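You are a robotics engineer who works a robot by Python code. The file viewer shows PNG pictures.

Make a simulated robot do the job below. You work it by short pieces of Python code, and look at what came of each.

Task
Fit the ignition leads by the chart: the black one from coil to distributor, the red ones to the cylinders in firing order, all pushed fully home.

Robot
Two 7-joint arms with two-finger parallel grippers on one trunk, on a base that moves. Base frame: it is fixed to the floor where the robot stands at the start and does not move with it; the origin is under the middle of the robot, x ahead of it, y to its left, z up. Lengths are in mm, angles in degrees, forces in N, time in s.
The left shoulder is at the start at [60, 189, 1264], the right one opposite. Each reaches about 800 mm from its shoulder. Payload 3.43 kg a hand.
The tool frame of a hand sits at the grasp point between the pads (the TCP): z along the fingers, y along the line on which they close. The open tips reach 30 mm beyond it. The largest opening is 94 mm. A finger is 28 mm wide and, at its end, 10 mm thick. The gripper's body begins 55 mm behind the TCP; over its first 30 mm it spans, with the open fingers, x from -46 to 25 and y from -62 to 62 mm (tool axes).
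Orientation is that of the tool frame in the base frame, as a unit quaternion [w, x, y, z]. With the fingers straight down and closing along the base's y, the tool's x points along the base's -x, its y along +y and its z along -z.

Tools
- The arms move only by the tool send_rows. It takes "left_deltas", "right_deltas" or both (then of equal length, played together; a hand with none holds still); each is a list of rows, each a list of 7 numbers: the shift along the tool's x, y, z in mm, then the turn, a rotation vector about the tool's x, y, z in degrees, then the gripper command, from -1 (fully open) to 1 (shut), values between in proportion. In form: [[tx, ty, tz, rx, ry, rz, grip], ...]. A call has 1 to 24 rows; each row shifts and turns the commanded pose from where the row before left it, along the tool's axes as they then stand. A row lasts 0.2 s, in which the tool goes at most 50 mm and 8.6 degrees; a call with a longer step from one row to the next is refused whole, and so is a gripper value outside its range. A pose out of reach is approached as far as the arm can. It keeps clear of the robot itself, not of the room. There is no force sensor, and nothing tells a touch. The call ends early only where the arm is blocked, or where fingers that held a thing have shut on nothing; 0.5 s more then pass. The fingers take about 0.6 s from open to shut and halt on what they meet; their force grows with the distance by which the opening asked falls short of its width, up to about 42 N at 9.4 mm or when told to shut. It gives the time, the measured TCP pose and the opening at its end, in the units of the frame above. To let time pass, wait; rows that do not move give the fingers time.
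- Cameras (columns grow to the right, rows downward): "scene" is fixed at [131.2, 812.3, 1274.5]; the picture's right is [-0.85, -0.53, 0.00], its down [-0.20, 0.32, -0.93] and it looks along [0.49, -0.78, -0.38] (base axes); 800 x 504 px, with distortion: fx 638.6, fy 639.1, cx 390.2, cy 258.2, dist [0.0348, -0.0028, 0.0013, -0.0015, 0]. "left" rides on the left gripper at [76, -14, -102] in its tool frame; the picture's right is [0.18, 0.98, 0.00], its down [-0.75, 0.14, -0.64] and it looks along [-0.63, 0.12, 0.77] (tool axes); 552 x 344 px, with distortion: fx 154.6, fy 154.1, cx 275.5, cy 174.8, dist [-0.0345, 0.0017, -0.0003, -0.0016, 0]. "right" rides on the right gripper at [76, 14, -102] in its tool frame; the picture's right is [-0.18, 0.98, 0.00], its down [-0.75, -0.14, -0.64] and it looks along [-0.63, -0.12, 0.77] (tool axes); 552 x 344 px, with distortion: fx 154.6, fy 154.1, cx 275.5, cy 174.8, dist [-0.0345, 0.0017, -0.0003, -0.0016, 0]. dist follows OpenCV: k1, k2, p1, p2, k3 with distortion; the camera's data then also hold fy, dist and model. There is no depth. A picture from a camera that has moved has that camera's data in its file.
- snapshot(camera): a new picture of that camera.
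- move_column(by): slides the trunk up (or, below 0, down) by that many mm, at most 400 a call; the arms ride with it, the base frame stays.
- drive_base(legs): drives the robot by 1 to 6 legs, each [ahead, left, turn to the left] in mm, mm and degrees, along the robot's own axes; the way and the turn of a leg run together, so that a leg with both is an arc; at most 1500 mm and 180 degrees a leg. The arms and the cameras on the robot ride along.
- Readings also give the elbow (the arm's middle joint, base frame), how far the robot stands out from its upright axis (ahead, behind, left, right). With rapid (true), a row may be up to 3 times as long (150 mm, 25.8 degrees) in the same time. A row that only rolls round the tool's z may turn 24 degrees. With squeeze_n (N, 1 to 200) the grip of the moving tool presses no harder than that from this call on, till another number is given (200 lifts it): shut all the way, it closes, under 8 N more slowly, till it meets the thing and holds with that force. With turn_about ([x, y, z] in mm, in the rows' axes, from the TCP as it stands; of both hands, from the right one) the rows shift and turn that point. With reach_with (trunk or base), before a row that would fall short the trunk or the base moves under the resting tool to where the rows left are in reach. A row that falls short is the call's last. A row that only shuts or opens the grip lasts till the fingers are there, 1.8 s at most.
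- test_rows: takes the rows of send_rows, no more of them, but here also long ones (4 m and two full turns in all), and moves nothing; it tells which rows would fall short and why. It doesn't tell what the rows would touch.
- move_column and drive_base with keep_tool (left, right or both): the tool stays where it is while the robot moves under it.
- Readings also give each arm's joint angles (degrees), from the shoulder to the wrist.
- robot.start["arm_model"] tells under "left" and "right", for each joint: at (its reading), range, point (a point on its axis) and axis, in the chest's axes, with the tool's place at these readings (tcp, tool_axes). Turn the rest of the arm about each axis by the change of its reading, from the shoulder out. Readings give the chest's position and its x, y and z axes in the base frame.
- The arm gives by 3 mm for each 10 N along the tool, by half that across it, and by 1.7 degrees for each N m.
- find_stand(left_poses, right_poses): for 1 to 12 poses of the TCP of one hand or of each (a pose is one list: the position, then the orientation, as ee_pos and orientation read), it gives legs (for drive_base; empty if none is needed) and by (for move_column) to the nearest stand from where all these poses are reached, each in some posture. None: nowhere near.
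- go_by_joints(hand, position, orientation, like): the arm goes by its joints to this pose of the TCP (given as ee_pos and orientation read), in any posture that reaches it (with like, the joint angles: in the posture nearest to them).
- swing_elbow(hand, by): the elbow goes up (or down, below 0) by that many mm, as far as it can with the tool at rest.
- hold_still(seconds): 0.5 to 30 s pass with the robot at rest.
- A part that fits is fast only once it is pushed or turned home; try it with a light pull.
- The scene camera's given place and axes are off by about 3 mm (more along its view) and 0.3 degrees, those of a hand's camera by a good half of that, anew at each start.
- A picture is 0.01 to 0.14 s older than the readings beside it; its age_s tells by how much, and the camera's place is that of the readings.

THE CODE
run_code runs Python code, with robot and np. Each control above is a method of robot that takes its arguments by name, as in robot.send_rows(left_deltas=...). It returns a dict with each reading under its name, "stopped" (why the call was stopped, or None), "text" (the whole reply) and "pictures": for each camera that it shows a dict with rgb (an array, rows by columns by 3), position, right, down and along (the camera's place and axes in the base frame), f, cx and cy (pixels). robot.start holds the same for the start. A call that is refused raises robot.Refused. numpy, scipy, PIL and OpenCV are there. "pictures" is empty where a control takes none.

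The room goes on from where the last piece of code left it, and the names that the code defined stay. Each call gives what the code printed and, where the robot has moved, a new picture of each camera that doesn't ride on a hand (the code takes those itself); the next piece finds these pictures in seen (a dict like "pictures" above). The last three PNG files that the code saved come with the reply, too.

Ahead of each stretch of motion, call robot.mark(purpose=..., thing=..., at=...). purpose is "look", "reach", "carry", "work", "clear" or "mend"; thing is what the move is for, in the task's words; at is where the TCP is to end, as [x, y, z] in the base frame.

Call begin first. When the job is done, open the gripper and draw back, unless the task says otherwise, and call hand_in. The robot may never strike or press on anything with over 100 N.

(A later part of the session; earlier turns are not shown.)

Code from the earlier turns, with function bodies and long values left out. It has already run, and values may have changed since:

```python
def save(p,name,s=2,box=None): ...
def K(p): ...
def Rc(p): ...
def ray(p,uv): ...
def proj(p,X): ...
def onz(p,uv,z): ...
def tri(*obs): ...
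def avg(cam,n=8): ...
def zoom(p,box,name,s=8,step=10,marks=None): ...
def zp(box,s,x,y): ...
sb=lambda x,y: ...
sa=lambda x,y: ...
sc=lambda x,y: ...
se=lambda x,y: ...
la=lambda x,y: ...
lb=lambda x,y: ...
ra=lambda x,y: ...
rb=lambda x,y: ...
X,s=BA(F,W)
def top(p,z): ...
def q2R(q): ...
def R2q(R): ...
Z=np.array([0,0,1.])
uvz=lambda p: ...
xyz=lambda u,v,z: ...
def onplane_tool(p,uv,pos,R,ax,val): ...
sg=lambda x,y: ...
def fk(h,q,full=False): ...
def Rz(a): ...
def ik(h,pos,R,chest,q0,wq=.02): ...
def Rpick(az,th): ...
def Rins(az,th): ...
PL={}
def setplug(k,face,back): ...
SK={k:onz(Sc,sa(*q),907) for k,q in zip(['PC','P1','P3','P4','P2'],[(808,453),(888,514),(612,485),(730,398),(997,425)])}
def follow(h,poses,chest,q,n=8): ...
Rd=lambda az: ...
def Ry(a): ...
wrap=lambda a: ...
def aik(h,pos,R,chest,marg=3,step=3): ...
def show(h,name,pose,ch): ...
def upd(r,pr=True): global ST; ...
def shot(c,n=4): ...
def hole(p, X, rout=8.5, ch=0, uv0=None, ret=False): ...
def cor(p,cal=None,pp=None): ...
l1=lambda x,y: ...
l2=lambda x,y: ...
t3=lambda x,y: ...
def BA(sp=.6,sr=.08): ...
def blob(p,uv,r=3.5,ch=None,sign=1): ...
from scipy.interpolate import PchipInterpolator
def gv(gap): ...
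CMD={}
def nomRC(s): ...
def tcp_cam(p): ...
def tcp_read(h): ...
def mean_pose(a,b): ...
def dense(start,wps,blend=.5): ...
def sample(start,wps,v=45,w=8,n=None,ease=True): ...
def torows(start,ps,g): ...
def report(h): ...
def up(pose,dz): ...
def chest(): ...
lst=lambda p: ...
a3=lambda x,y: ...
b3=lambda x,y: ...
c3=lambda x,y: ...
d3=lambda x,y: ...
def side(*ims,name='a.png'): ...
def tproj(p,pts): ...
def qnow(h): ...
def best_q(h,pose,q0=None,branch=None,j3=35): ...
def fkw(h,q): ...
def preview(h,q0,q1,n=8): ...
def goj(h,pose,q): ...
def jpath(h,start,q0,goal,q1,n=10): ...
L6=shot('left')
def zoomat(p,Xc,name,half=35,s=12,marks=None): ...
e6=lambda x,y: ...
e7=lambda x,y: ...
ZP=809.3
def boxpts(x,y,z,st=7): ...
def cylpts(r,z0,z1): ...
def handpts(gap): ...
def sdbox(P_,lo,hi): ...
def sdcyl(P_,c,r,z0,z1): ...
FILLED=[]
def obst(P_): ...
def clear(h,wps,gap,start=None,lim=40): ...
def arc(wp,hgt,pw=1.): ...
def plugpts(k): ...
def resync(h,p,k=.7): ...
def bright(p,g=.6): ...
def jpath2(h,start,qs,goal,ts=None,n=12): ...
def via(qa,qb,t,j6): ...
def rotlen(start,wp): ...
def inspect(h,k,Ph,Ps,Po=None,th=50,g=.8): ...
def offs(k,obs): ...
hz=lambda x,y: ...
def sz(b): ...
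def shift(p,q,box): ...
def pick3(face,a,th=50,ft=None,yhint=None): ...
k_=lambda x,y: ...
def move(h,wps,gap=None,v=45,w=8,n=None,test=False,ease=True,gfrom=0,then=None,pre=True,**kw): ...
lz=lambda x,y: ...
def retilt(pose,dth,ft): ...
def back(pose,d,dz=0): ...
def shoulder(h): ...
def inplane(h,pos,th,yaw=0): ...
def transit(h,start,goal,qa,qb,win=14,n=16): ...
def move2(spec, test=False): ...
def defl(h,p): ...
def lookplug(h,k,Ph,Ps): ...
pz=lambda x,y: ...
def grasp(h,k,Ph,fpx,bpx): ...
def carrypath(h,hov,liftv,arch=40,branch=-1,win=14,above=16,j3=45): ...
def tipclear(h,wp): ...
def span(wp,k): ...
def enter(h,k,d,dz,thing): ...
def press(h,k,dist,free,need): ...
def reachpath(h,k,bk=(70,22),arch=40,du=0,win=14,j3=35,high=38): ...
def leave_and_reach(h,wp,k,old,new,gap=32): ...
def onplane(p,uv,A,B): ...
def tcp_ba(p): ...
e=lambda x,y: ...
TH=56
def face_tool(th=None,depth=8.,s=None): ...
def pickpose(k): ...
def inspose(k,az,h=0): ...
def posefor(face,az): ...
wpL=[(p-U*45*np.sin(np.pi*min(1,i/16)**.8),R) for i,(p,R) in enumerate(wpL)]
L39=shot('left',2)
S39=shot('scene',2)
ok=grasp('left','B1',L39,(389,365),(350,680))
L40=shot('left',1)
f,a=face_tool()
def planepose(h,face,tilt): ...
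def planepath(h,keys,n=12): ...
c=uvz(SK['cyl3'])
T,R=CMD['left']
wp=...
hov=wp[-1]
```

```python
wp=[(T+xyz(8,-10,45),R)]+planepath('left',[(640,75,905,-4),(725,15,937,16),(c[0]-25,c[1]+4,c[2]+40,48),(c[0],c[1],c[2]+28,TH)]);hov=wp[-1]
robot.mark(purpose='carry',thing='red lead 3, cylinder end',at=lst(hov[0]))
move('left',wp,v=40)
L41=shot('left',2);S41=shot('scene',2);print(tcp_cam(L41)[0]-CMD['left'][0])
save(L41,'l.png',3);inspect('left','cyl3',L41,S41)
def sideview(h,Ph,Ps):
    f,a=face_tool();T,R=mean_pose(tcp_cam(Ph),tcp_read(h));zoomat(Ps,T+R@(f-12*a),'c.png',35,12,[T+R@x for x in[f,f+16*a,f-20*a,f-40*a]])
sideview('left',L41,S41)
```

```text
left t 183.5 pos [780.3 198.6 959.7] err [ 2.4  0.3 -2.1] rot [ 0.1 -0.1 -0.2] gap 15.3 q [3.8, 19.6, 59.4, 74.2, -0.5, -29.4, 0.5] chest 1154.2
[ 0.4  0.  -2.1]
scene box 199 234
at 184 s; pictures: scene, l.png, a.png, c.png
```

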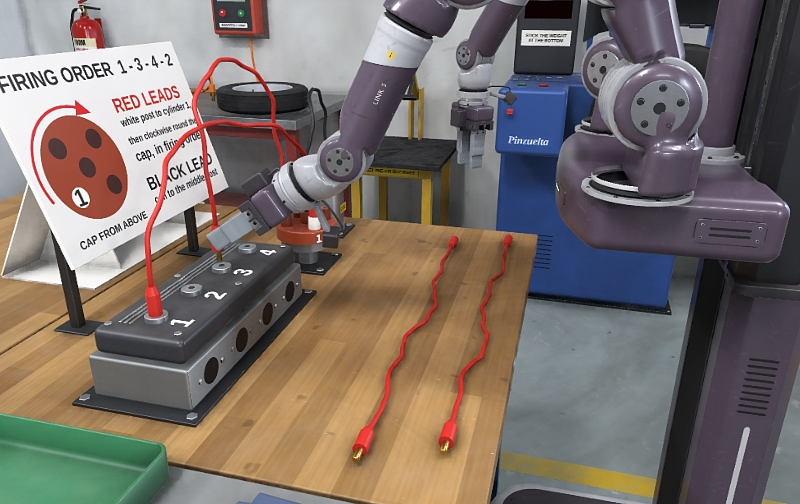

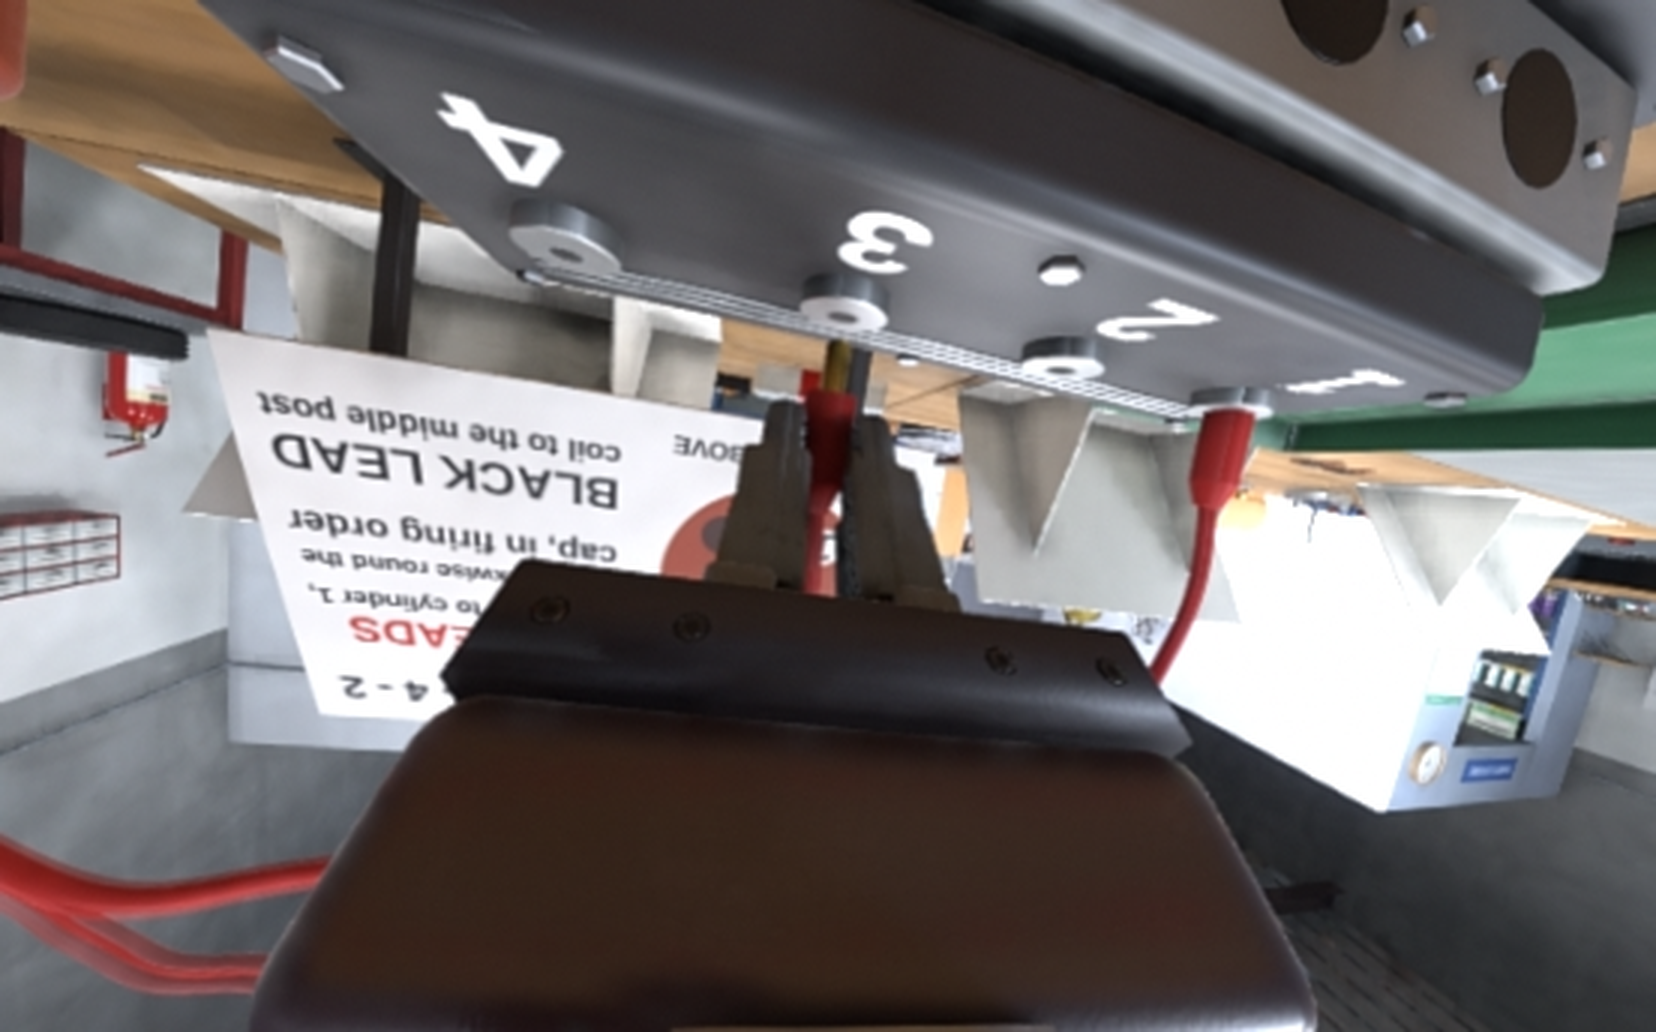

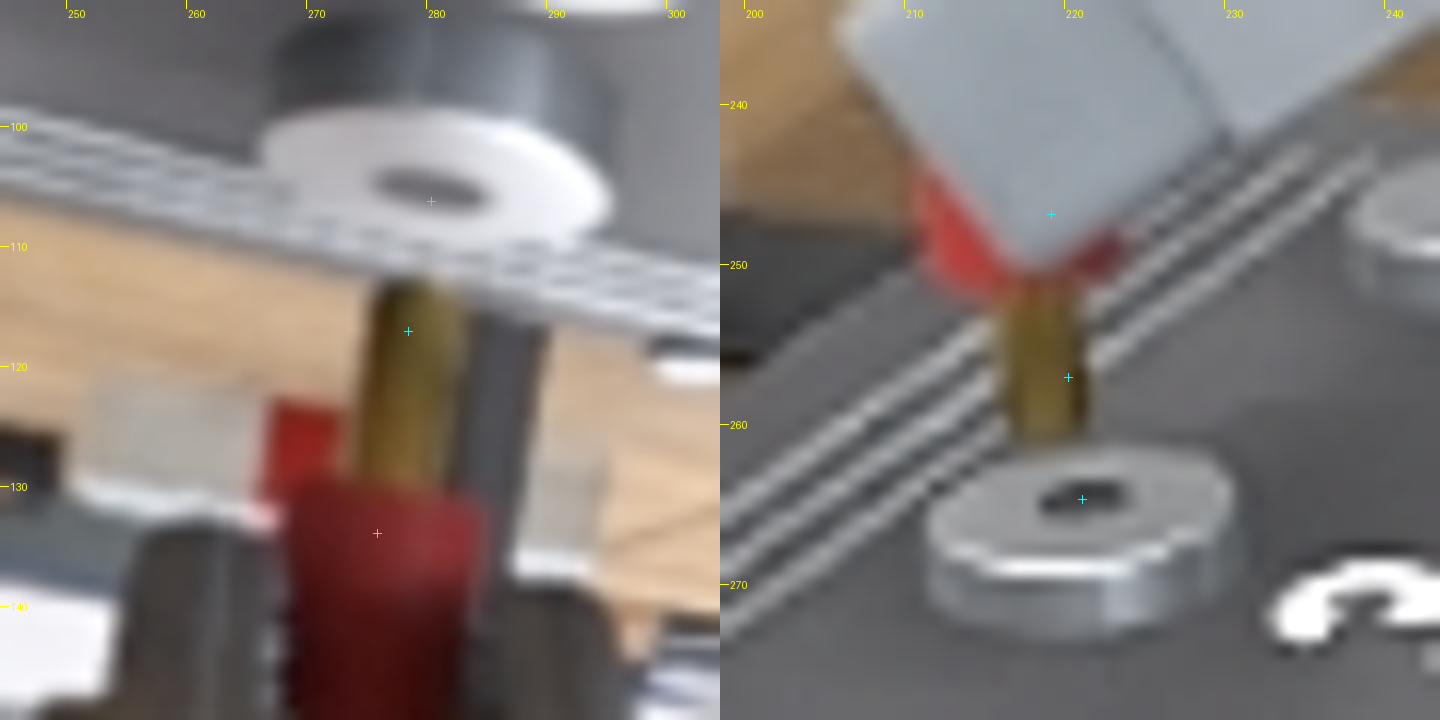

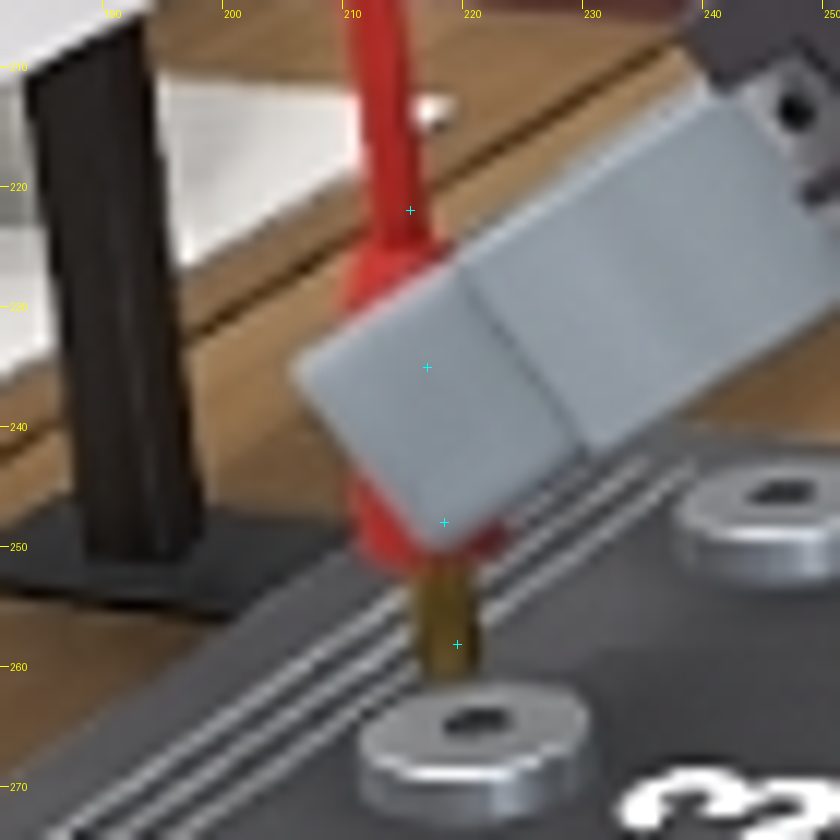

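```python
s_=sz((199,234))
d=offs('cyl3',[(L41,hz(416,330),hz(432,191)),(S41,s_(1047,400),s_(1082,497))])
free=defl('left',L41)
L42,S42=enter('left','cyl3',d,12.5,'red lead 3 into cylinder 3');print(defl('left',L42)-free)
inspect('left','cyl3',L42,S42)
```

```text
lateral [-0.42, -2.13] shift [-1.71, -1.33]
left t 185.3 pos [776.9 197.1 948.5] err [ 0.7  0.2 -0.8] rot [-0.1 -0.3 -0.1] gap 15.3 q [3.8, 21.2, 60.0, 73.5, -0.4, -30.9, 0.3] chest 1154.2
[ 0.   0.2 -0.5]
1.4616295503963102
scene box 199 234
at 185 s; pictures: scene, a.png
```

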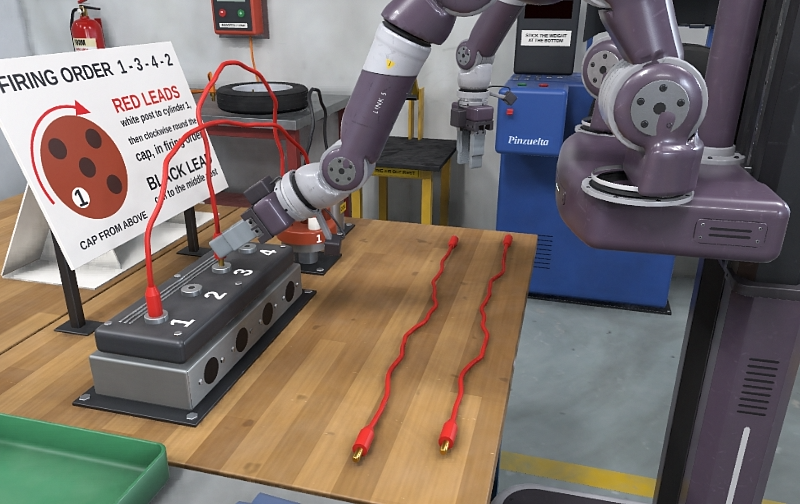

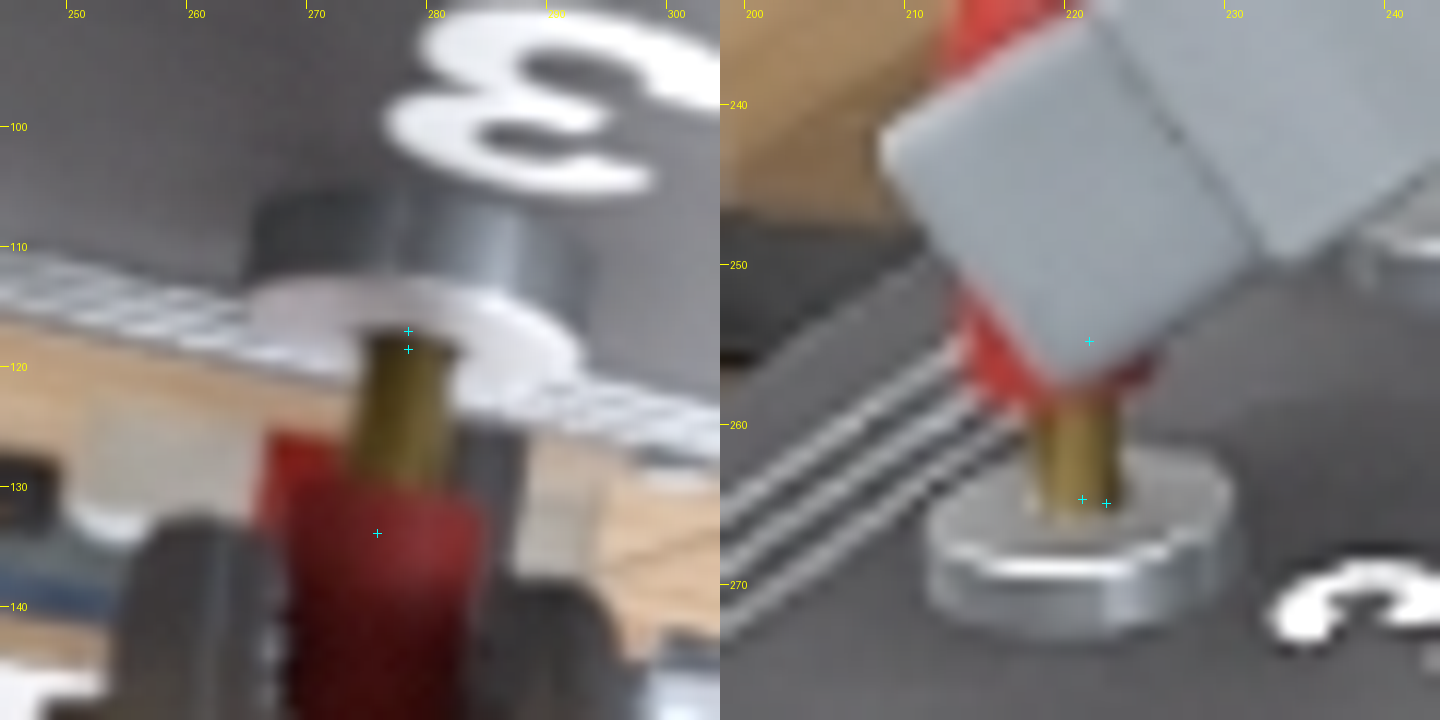

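```python
La,Lb,S43=press('left','cyl3',21.8,free,10.7)
```

```text
left t 186.9 pos [776.9 197.1 935.4] err [ 0.1 -0.1  7.9] rot [-0.2 -1.3  0. ] gap 15.3 q [3.7, 24.3, 60.7, 71.5, 0.1, -33.6, 0.0] chest 1153.9
give 10.6 travel 12.7
left t 187.9 pos [778.1 197.7 936.6] err [ 1.9  0.8 -3.5] rot [-0.1  0.1 -0. ] gap 15.3 q [3.7, 23.1, 60.3, 72.5, -0.1, -31.9, 0.1] chest 1153.7
pull -1.5 (-0.25, -0.875, 0.944)
scene box 199 234
at 188 s; pictures: scene, b.png, a.png
```

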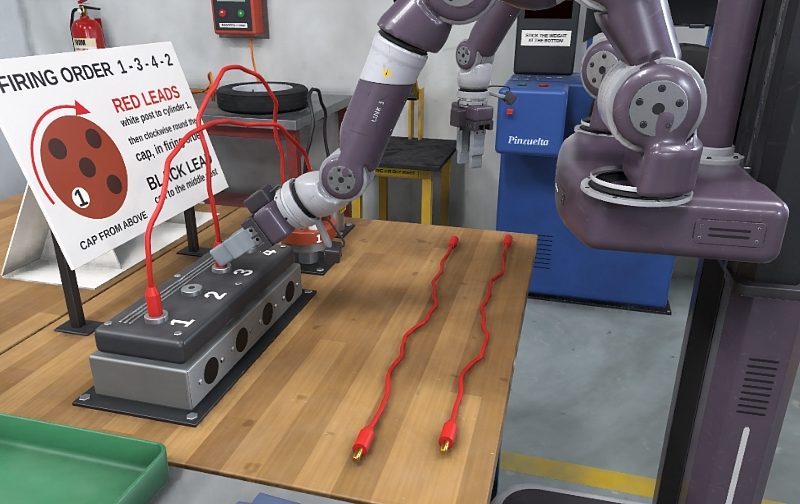

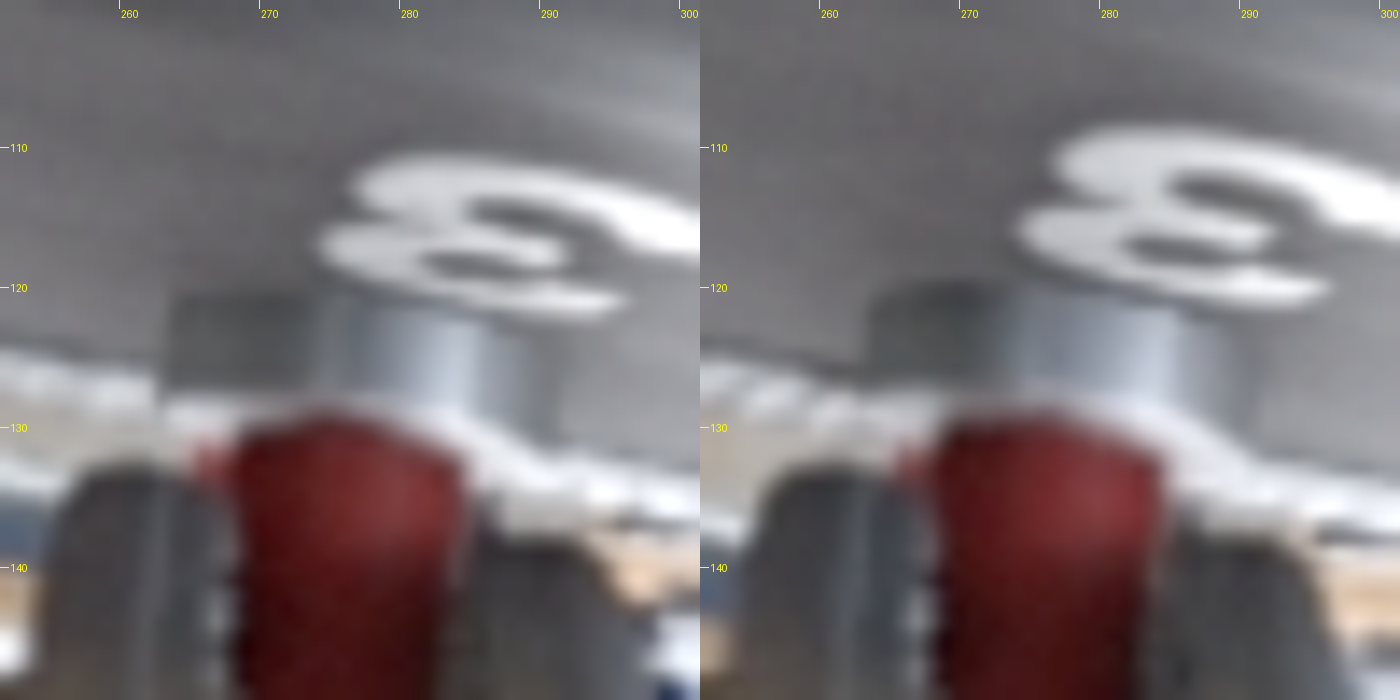

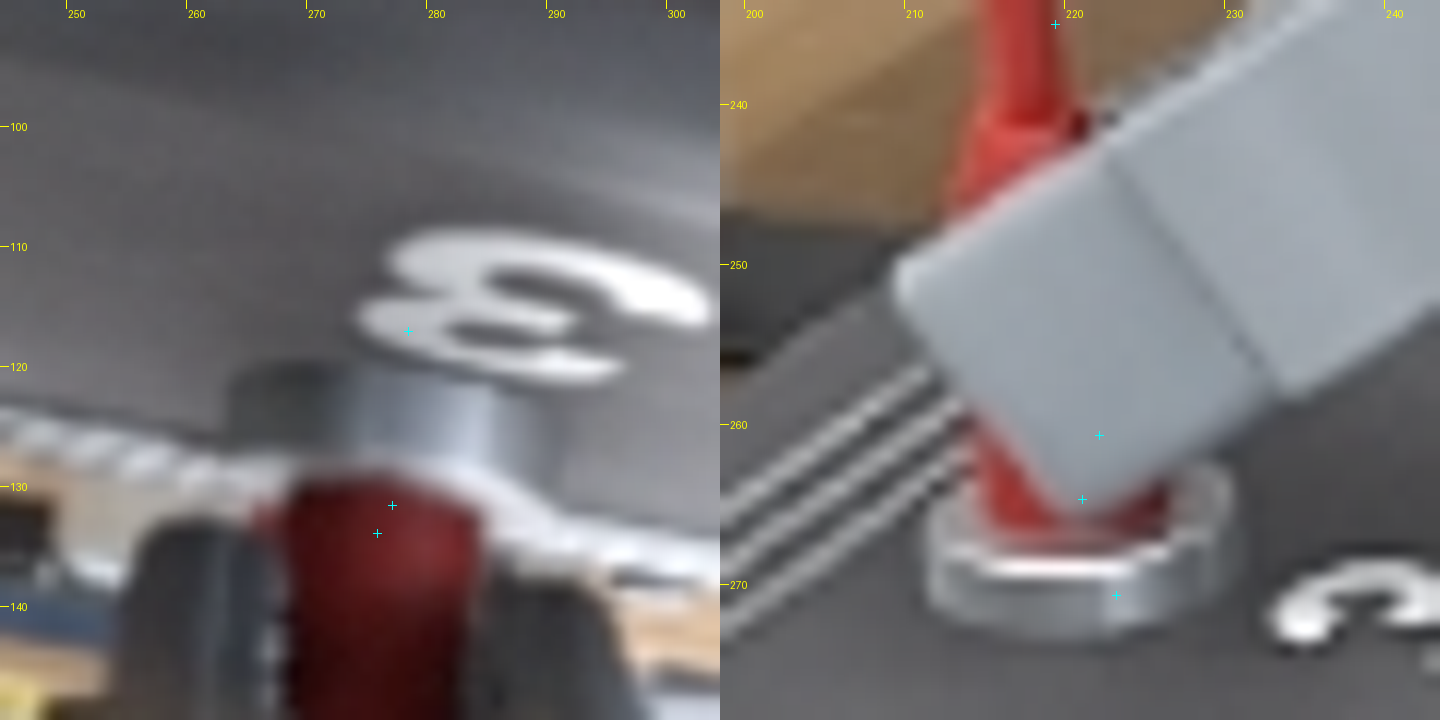

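```python
FILLED.append('cyl3')
r1=back(CMD['left'],70,22);c1=uvz(r1[0]+r1[1]@face_tool()[0])
wpL=[r1]+planepath('left',[(c1[0]-12,c1[1],c1[2]+3,52),(650,-15,945,22),(560,20,945,0)])
CMD['left']=(CMD['left'][0]+np.array([1.2,.3,-2.]),CMD['left'][1])
TH=50
pc=cor(L6);setplug('C2',X['C2f']*[1,1,0]+ZP*Z,X['C2f']+onz(pc,t3(1028,603),ZP)-onz(pc,t3(1030,531),ZP));print(PL['C2'])
resync('right',shot('right',1),.8)
pre=up(pickpose('C2'),38);qb=best_q('right',up(pre,20),None,1,j3=50)
wpR=transit('right',CMD['right'],up(pre,20),qnow('right'),qb)+[pre];print(qb)
clear('left',wpL,36);clear('right',wpR,36)
move('right',wpR,test=True,then=[pickpose('C2')]);move('left',wpL,test=True,then=[up(pickpose('C1'),38)])
move2({'left':(sample(CMD['left'],wpL),36,0),'right':(sample(CMD['right'],wpR),36,0)},test=True)
```

```text
(array([ 666.9, -294.4,  809.3]), np.float64(-71.04230006483085))
[-27.   20.   57.2  90.2 -52.6  46.6 -15.3]
{'engine': (14.0, 'fing', '1/21'), 'plugcyl3': (8.6, 'fing', '1/21')}
{'table': (38.3, 'fing', '20/20')}
10 every row is in reach
10 every row is in reach
not sent 10 every row is in reach
at 188 s; pictures: scene
```

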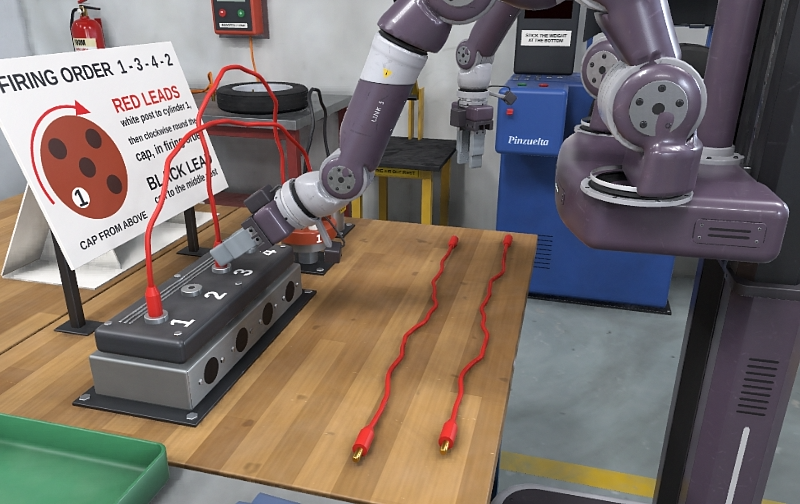

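```python
robot.mark(purpose='clear',thing='red lead 3, cylinder end',at=lst(wpL[-1][0]))
move('left',[up(CMD['left'],-1.5)],gap=36,n=2)
robot.mark(purpose='reach',thing='red lead 4, distributor end',at=lst(pickpose('C2')[0]))
move2({'left':(sample(CMD['left'],wpL),36,0),'right':(sample(CMD['right'],wpR),36,0)})
R44=shot('right',2);S44=shot('scene',2);L44=shot('left',1);print(tcp_cam(R44)[0]-CMD['right'][0])
lookplug('right','C2',R44,S44);zoom(S44,(110,50,370,340),'b.png',5);
```

```text
left t 189.2 pos [777.6 197.5 939.4] err [0.2 0.3 2.8] rot [-0.1 -0.3  0.1] gap 36.0 q [3.6, 22.9, 60.2, 72.5, 0.1, -31.9, -0.1] chest 1155.1
left t 192.2 pos [543.2 182.3 982.8] err [1.4 1.3 1.5] rot [ 0.2  0.1 -0.2] gap 36.0 q [16.7, 1.9, 44.9, 100.2, 0.3, 33.1, -0.2] chest 1154.6
right t 192.2 pos [ 657.7 -262.4  869.9] err [ 0.9  2.7 -0.4] rot [0.1 0.  0. ] gap 35.8 q [-27.3, 11.4, 79.9, 69.8, -48.1, 50.7, -21.9] chest 1154.6
[-0.3  1.3 -0.1]
scene box 423 199
at 192 s; pictures: scene, a.png, h.png, b.png
```

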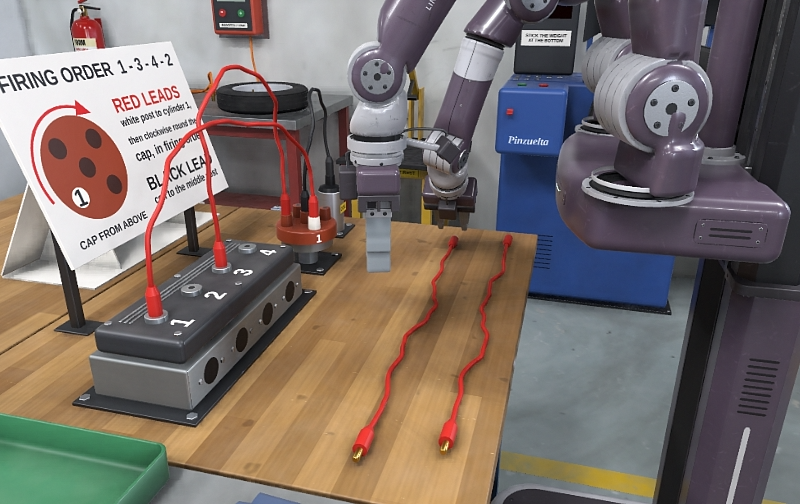

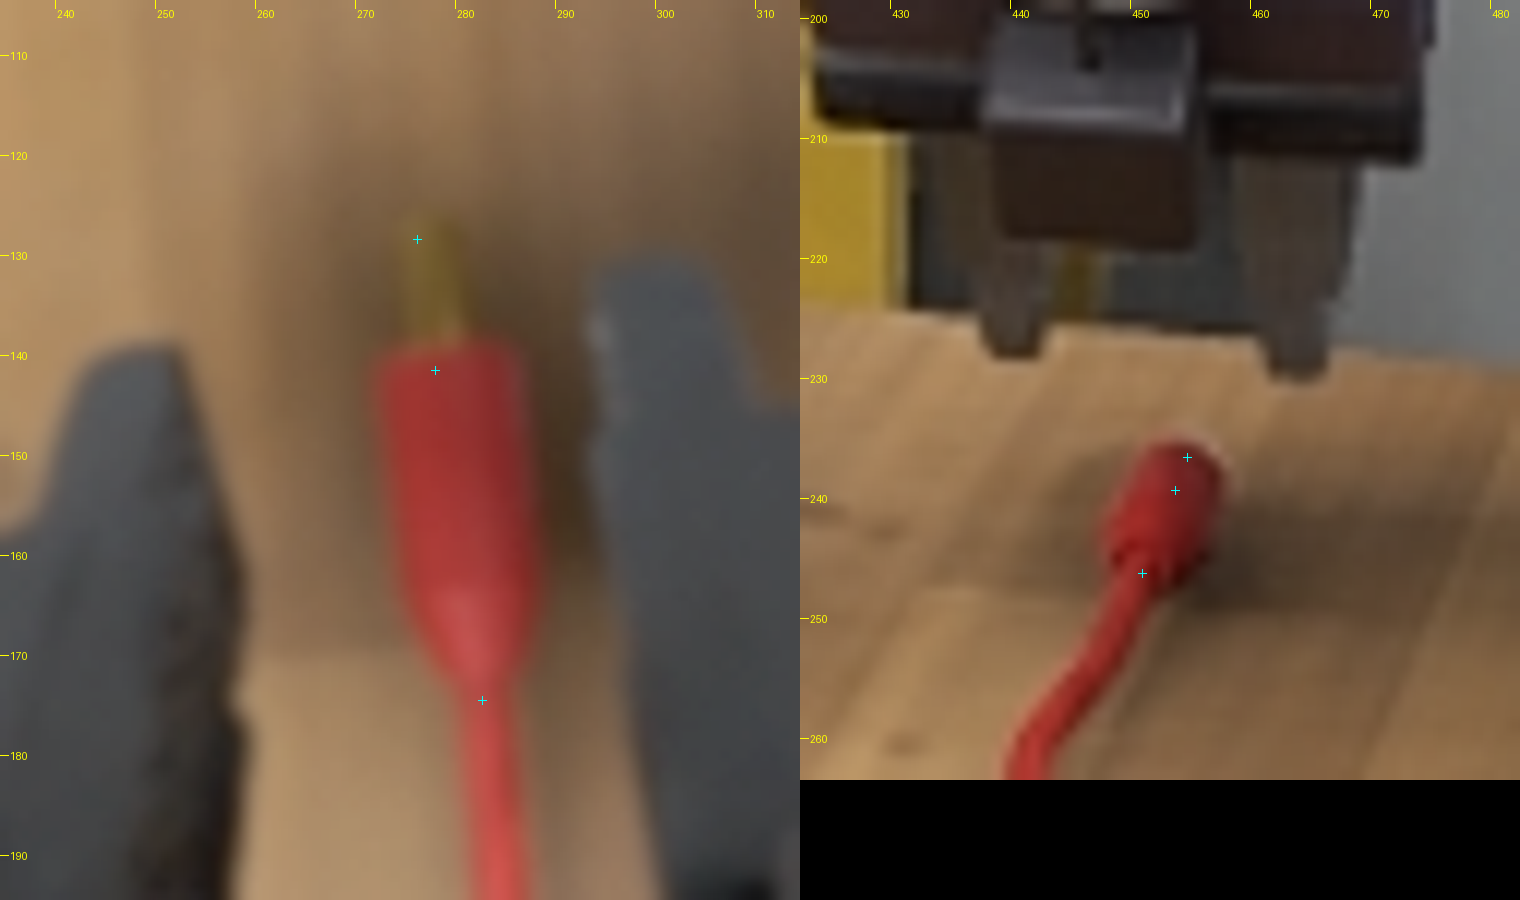

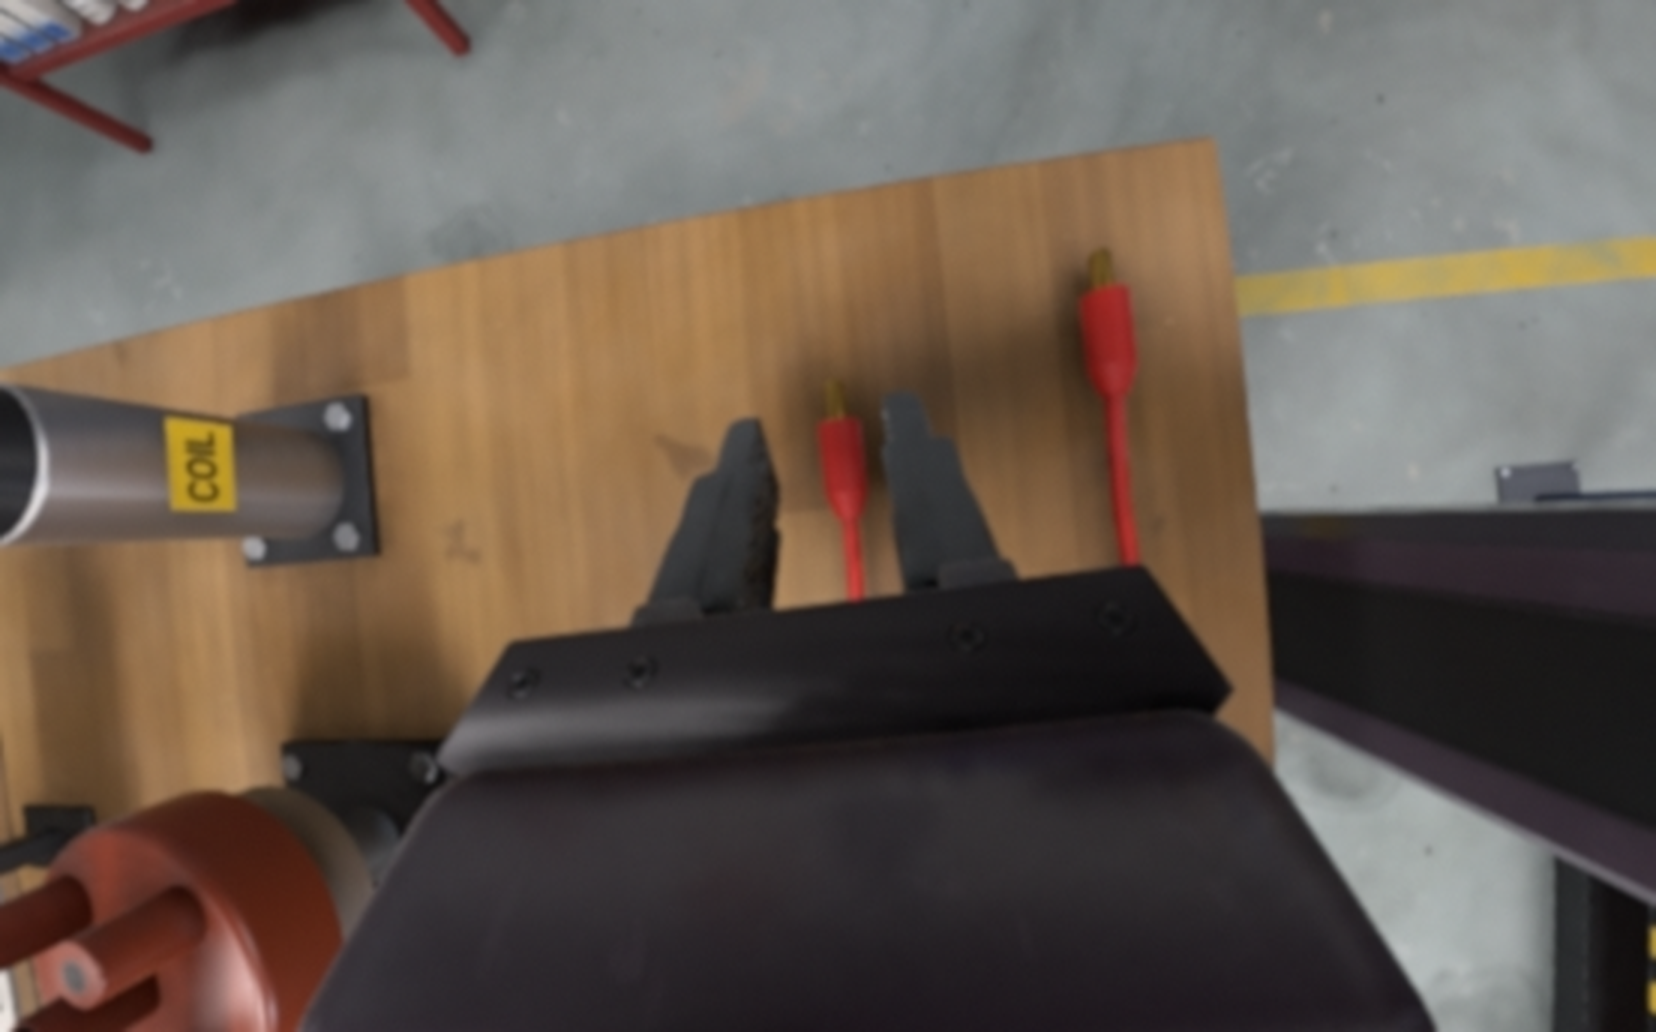

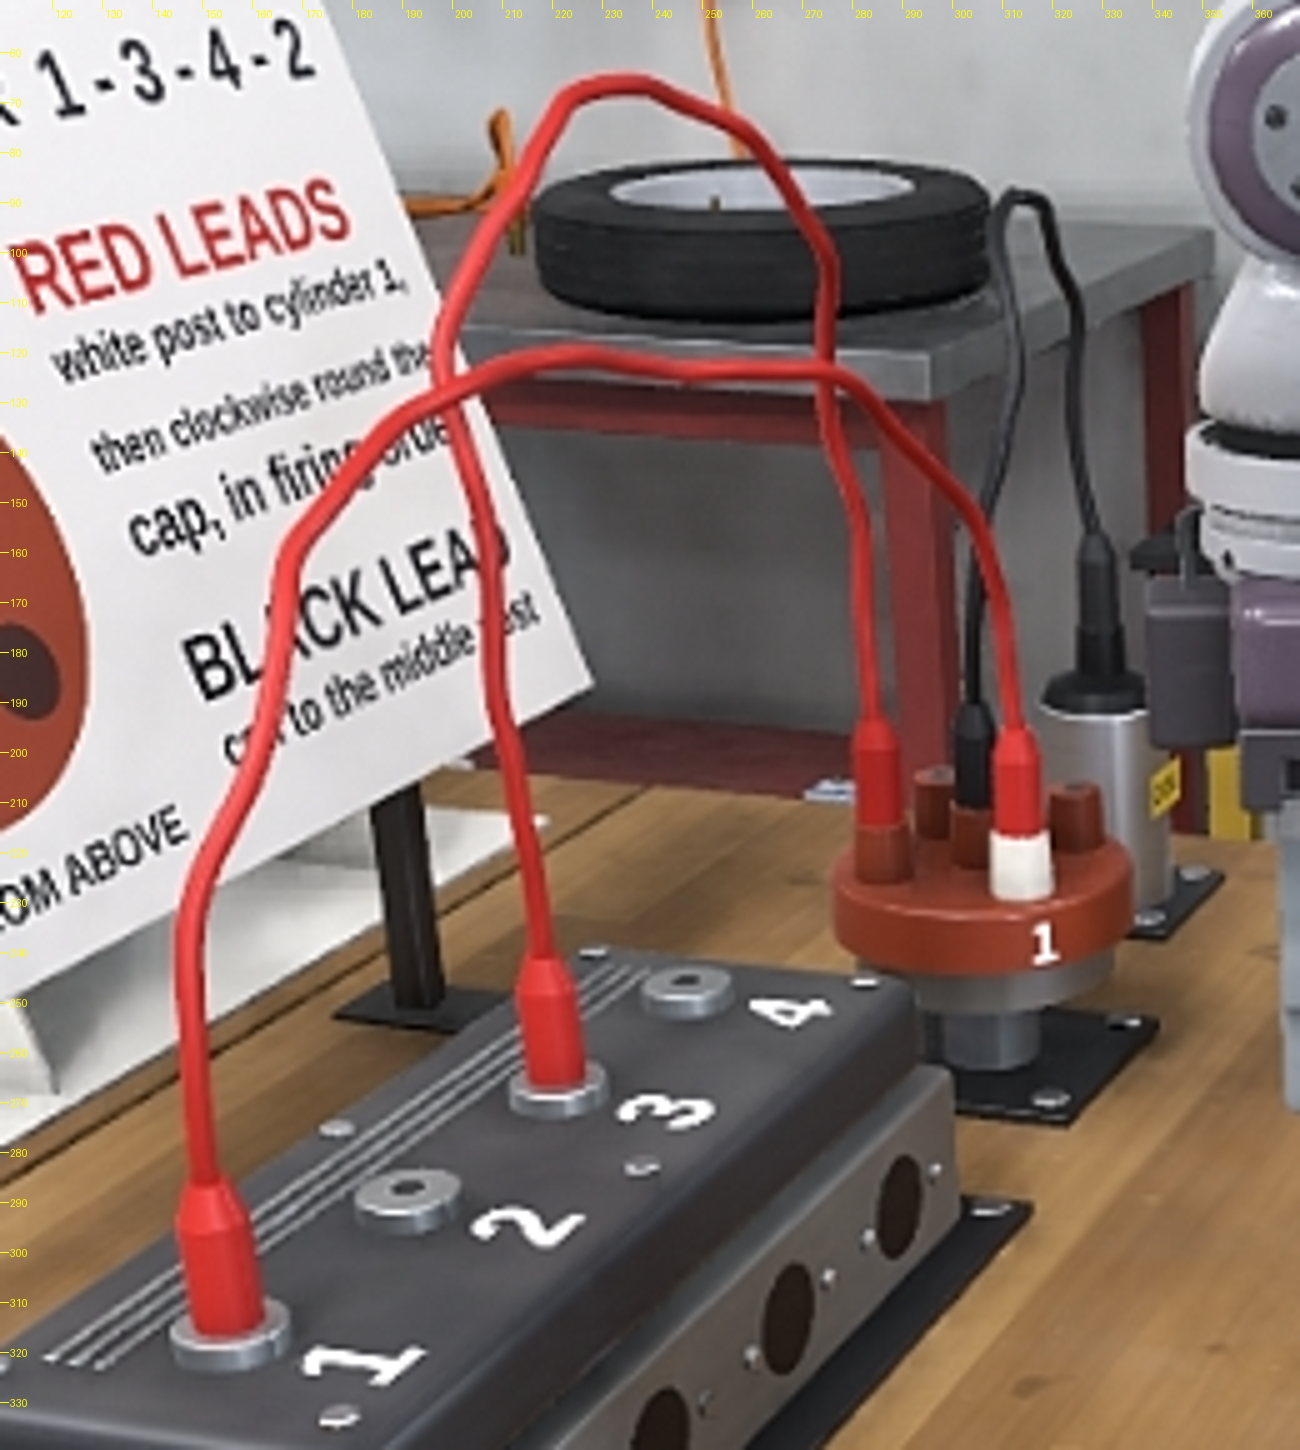

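```python
ok=grasp('right','C2',R44,(448,345),(484,690))
R45=shot('right',1);print(ok,tcp_cam(R45)[0]-CMD['right'][0]);f,a=face_tool();zoom(bright(R45,.8),(235,105,315,195),'a.png',8,marks=tproj(R45,[f,f+16*a,f-40*a]));
```

```text
(array([ 666. , -297.6,  809.3]), np.float64(-73.04342337821322))
right t 193.4 pos [ 657.  -269.2  834.2] err [-0.5 -1.3  1.9] rot [0.1 0.1 0. ] gap 35.8 q [-26.2, 19.7, 80.7, 63.8, -49.5, 49.0, -18.4] chest 1154.6
right t 193.9 pos [ 658.3 -269.3  833.2] err [ 0.8 -1.4  0.9] rot [ 0.2  0.1 -0.1] gap 15.1 q [-26.3, 19.9, 80.7, 63.7, -49.5, 49.0, -18.4] chest 1154.6
True [-0.4 -1.   1.4]
at 194 s; pictures: scene, a.png
```

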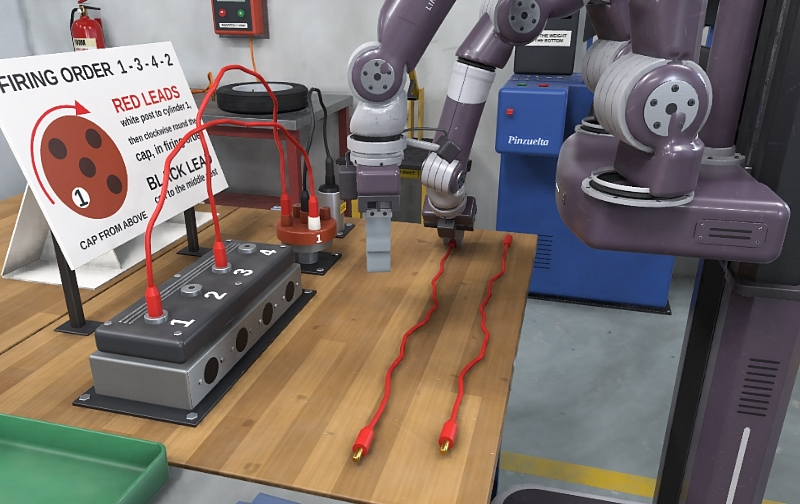

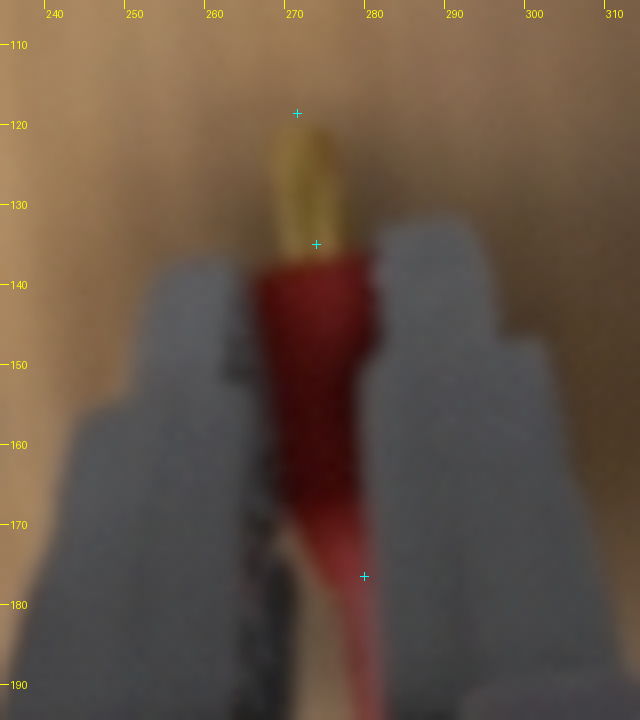

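```python
resync('right',R45,.6)
hov=inspose('P4',16.1+53,h=24);stage=back(hov,85,8)
T,R=CMD['right'];lift=(T+xyz(10,10,50),R)
qa=best_q('right',lift,None,1,j3=60);qb=best_q('right',stage,qa,1,j3=60);preview('right',qa,qb)
wp=[lift]+arc(transit('right',lift,stage,qa,qb),35,.8)+[hov]
clear('right',wp+[up(hov,-25)],24);tipclear('right',wp);move('right',wp,v=35,test=True,then=[up(hov,-38)])
```

```text
[-27.  21.  60.  83. -49.  49. -18.] -> [  13.   15.   70.   55.   78.   45. -126.]
 tip [ 568.6 -477.6  860.5] pin dir [0.02, -1.0, 0.0] cam [ 567.4 -427.3 1034.8] wrist [ 565.2 -298.7 1040.3]
 tip [ 540.5 -471.1  847.9] pin dir [-0.15, -0.98, -0.11] cam [ 567.6 -445.1 1025.4] wrist [ 587.7 -319.5 1045.7]
 tip [ 525.2 -449.3  836.8] pin dir [-0.3, -0.92, -0.26] cam [ 568.4 -459.2 1012.8] wrist [ 608.3 -343.2 1051.7]
 tip [ 527.8 -418.2  829.9] pin dir [-0.42, -0.8, -0.43] cam [ 571.6 -469.3  998.4] wrist [ 626.7 -369.5 1058.4]
 tip [ 550.5 -385.4  829.6] pin dir [-0.49, -0.63, -0.6] cam [ 579.8 -475.8  984.2] wrist [ 642.5 -398.3 1065.7]
 tip [ 592.5 -359.3  837.9] pin dir [-0.48, -0.44, -0.76] cam [ 594.9 -481.1  972.4] wrist [ 655.4 -429.1 1073.6]
 tip [ 649.8 -347.5  856.1] pin dir [-0.38, -0.25, -0.89] cam [ 617.6 -488.7  965.4] wrist [ 665.1 -461.8 1082. ]
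 tip [ 716.  -355.7  884.3] pin dir [-0.22, -0.09, -0.97] cam [ 646.4 -502.7  964.8] wrist [ 671.4 -495.9 1091. ]
 tip [ 782.8 -387.5  921.8] pin dir [0.0, -0.0, -1.0] cam [ 677.8 -526.7  971.8] wrist [ 674.2 -531.1 1100.5]
{'table': (8.0, 'fing', '1/42'), 'cap': (24.2, 'fing', '42/42'), 'posts': (3.9, 'fing', '42/42'), 'coil': (39.6, 'cam', '42/42'), 'plugcoil': (24.6, 'body', '37/42'), 'plugPC': (7.1, 'fing', '42/42'), 'plugP3': (27.8, 'fing', '42/42')}
tip {'table': 13.7, 'cap': 31.1, 'posts': 7.7, 'plugPC': 29.4}
20 every row is in reach
at 194 s; pictures: scene
```

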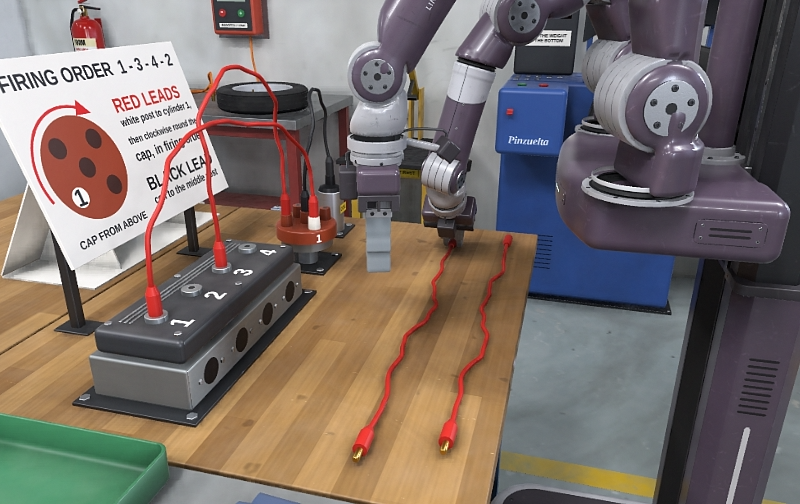

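```python
def straighten(start,wp,hgt=0):
    f=face_tool()[0];a=start[0]+start[1]@f;b=wp[-1][0]+wp[-1][1]@f;n=len(wp)
    return [(a+(b-a)*(i+1)/n+Z*hgt*np.sin(np.pi*(i+1)/n)-R@f,R) for i,(p,R) in enumerate(wp)]
wp=[lift]+straighten(lift,transit('right',lift,stage,qa,qb),18)+[hov]
clear('right',wp,17);tipclear('right',wp)
if move('right',wp,v=35,test=True,then=[up(hov,-38)]):
    robot.mark(purpose='carry',thing='red lead 4, distributor end',at=lst(hov[0]))
    move('right',wp,v=35)
R46=shot('right',2);S46=shot('scene',3);print(tcp_cam(R46)[0]-CMD['right'][0])
save(R46,'r.png',3);inspect('right','P4',R46,S46);sideview('right',R46,S46)
```

```text
{'table': (8.2, 'fing', '1/40'), 'posts': (25.8, 'fing', '40/40'), 'plugcoil': (26.4, 'body', '37/40'), 'plugPC': (10.8, 'fing', '40/40'), 'plugP3': (29.5, 'fing', '40/40')}
tip {'table': 13.9, 'cap': 31.1, 'posts': 7.7, 'plugPC': 29.4}
20 right hand would fall short: row 7, 8 (row 7: joint 6 at its end (1 is at the shoulder); short by 19.0 mm and 7.0 degrees; another posture of the arm reaches the last pose; with reach_with the robot looks for a place from which the rows are in reach)
[-0.5 -0.3  0.7]
scene box 275 174
at 194 s; pictures: scene, r.png, a.png, c.png
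```

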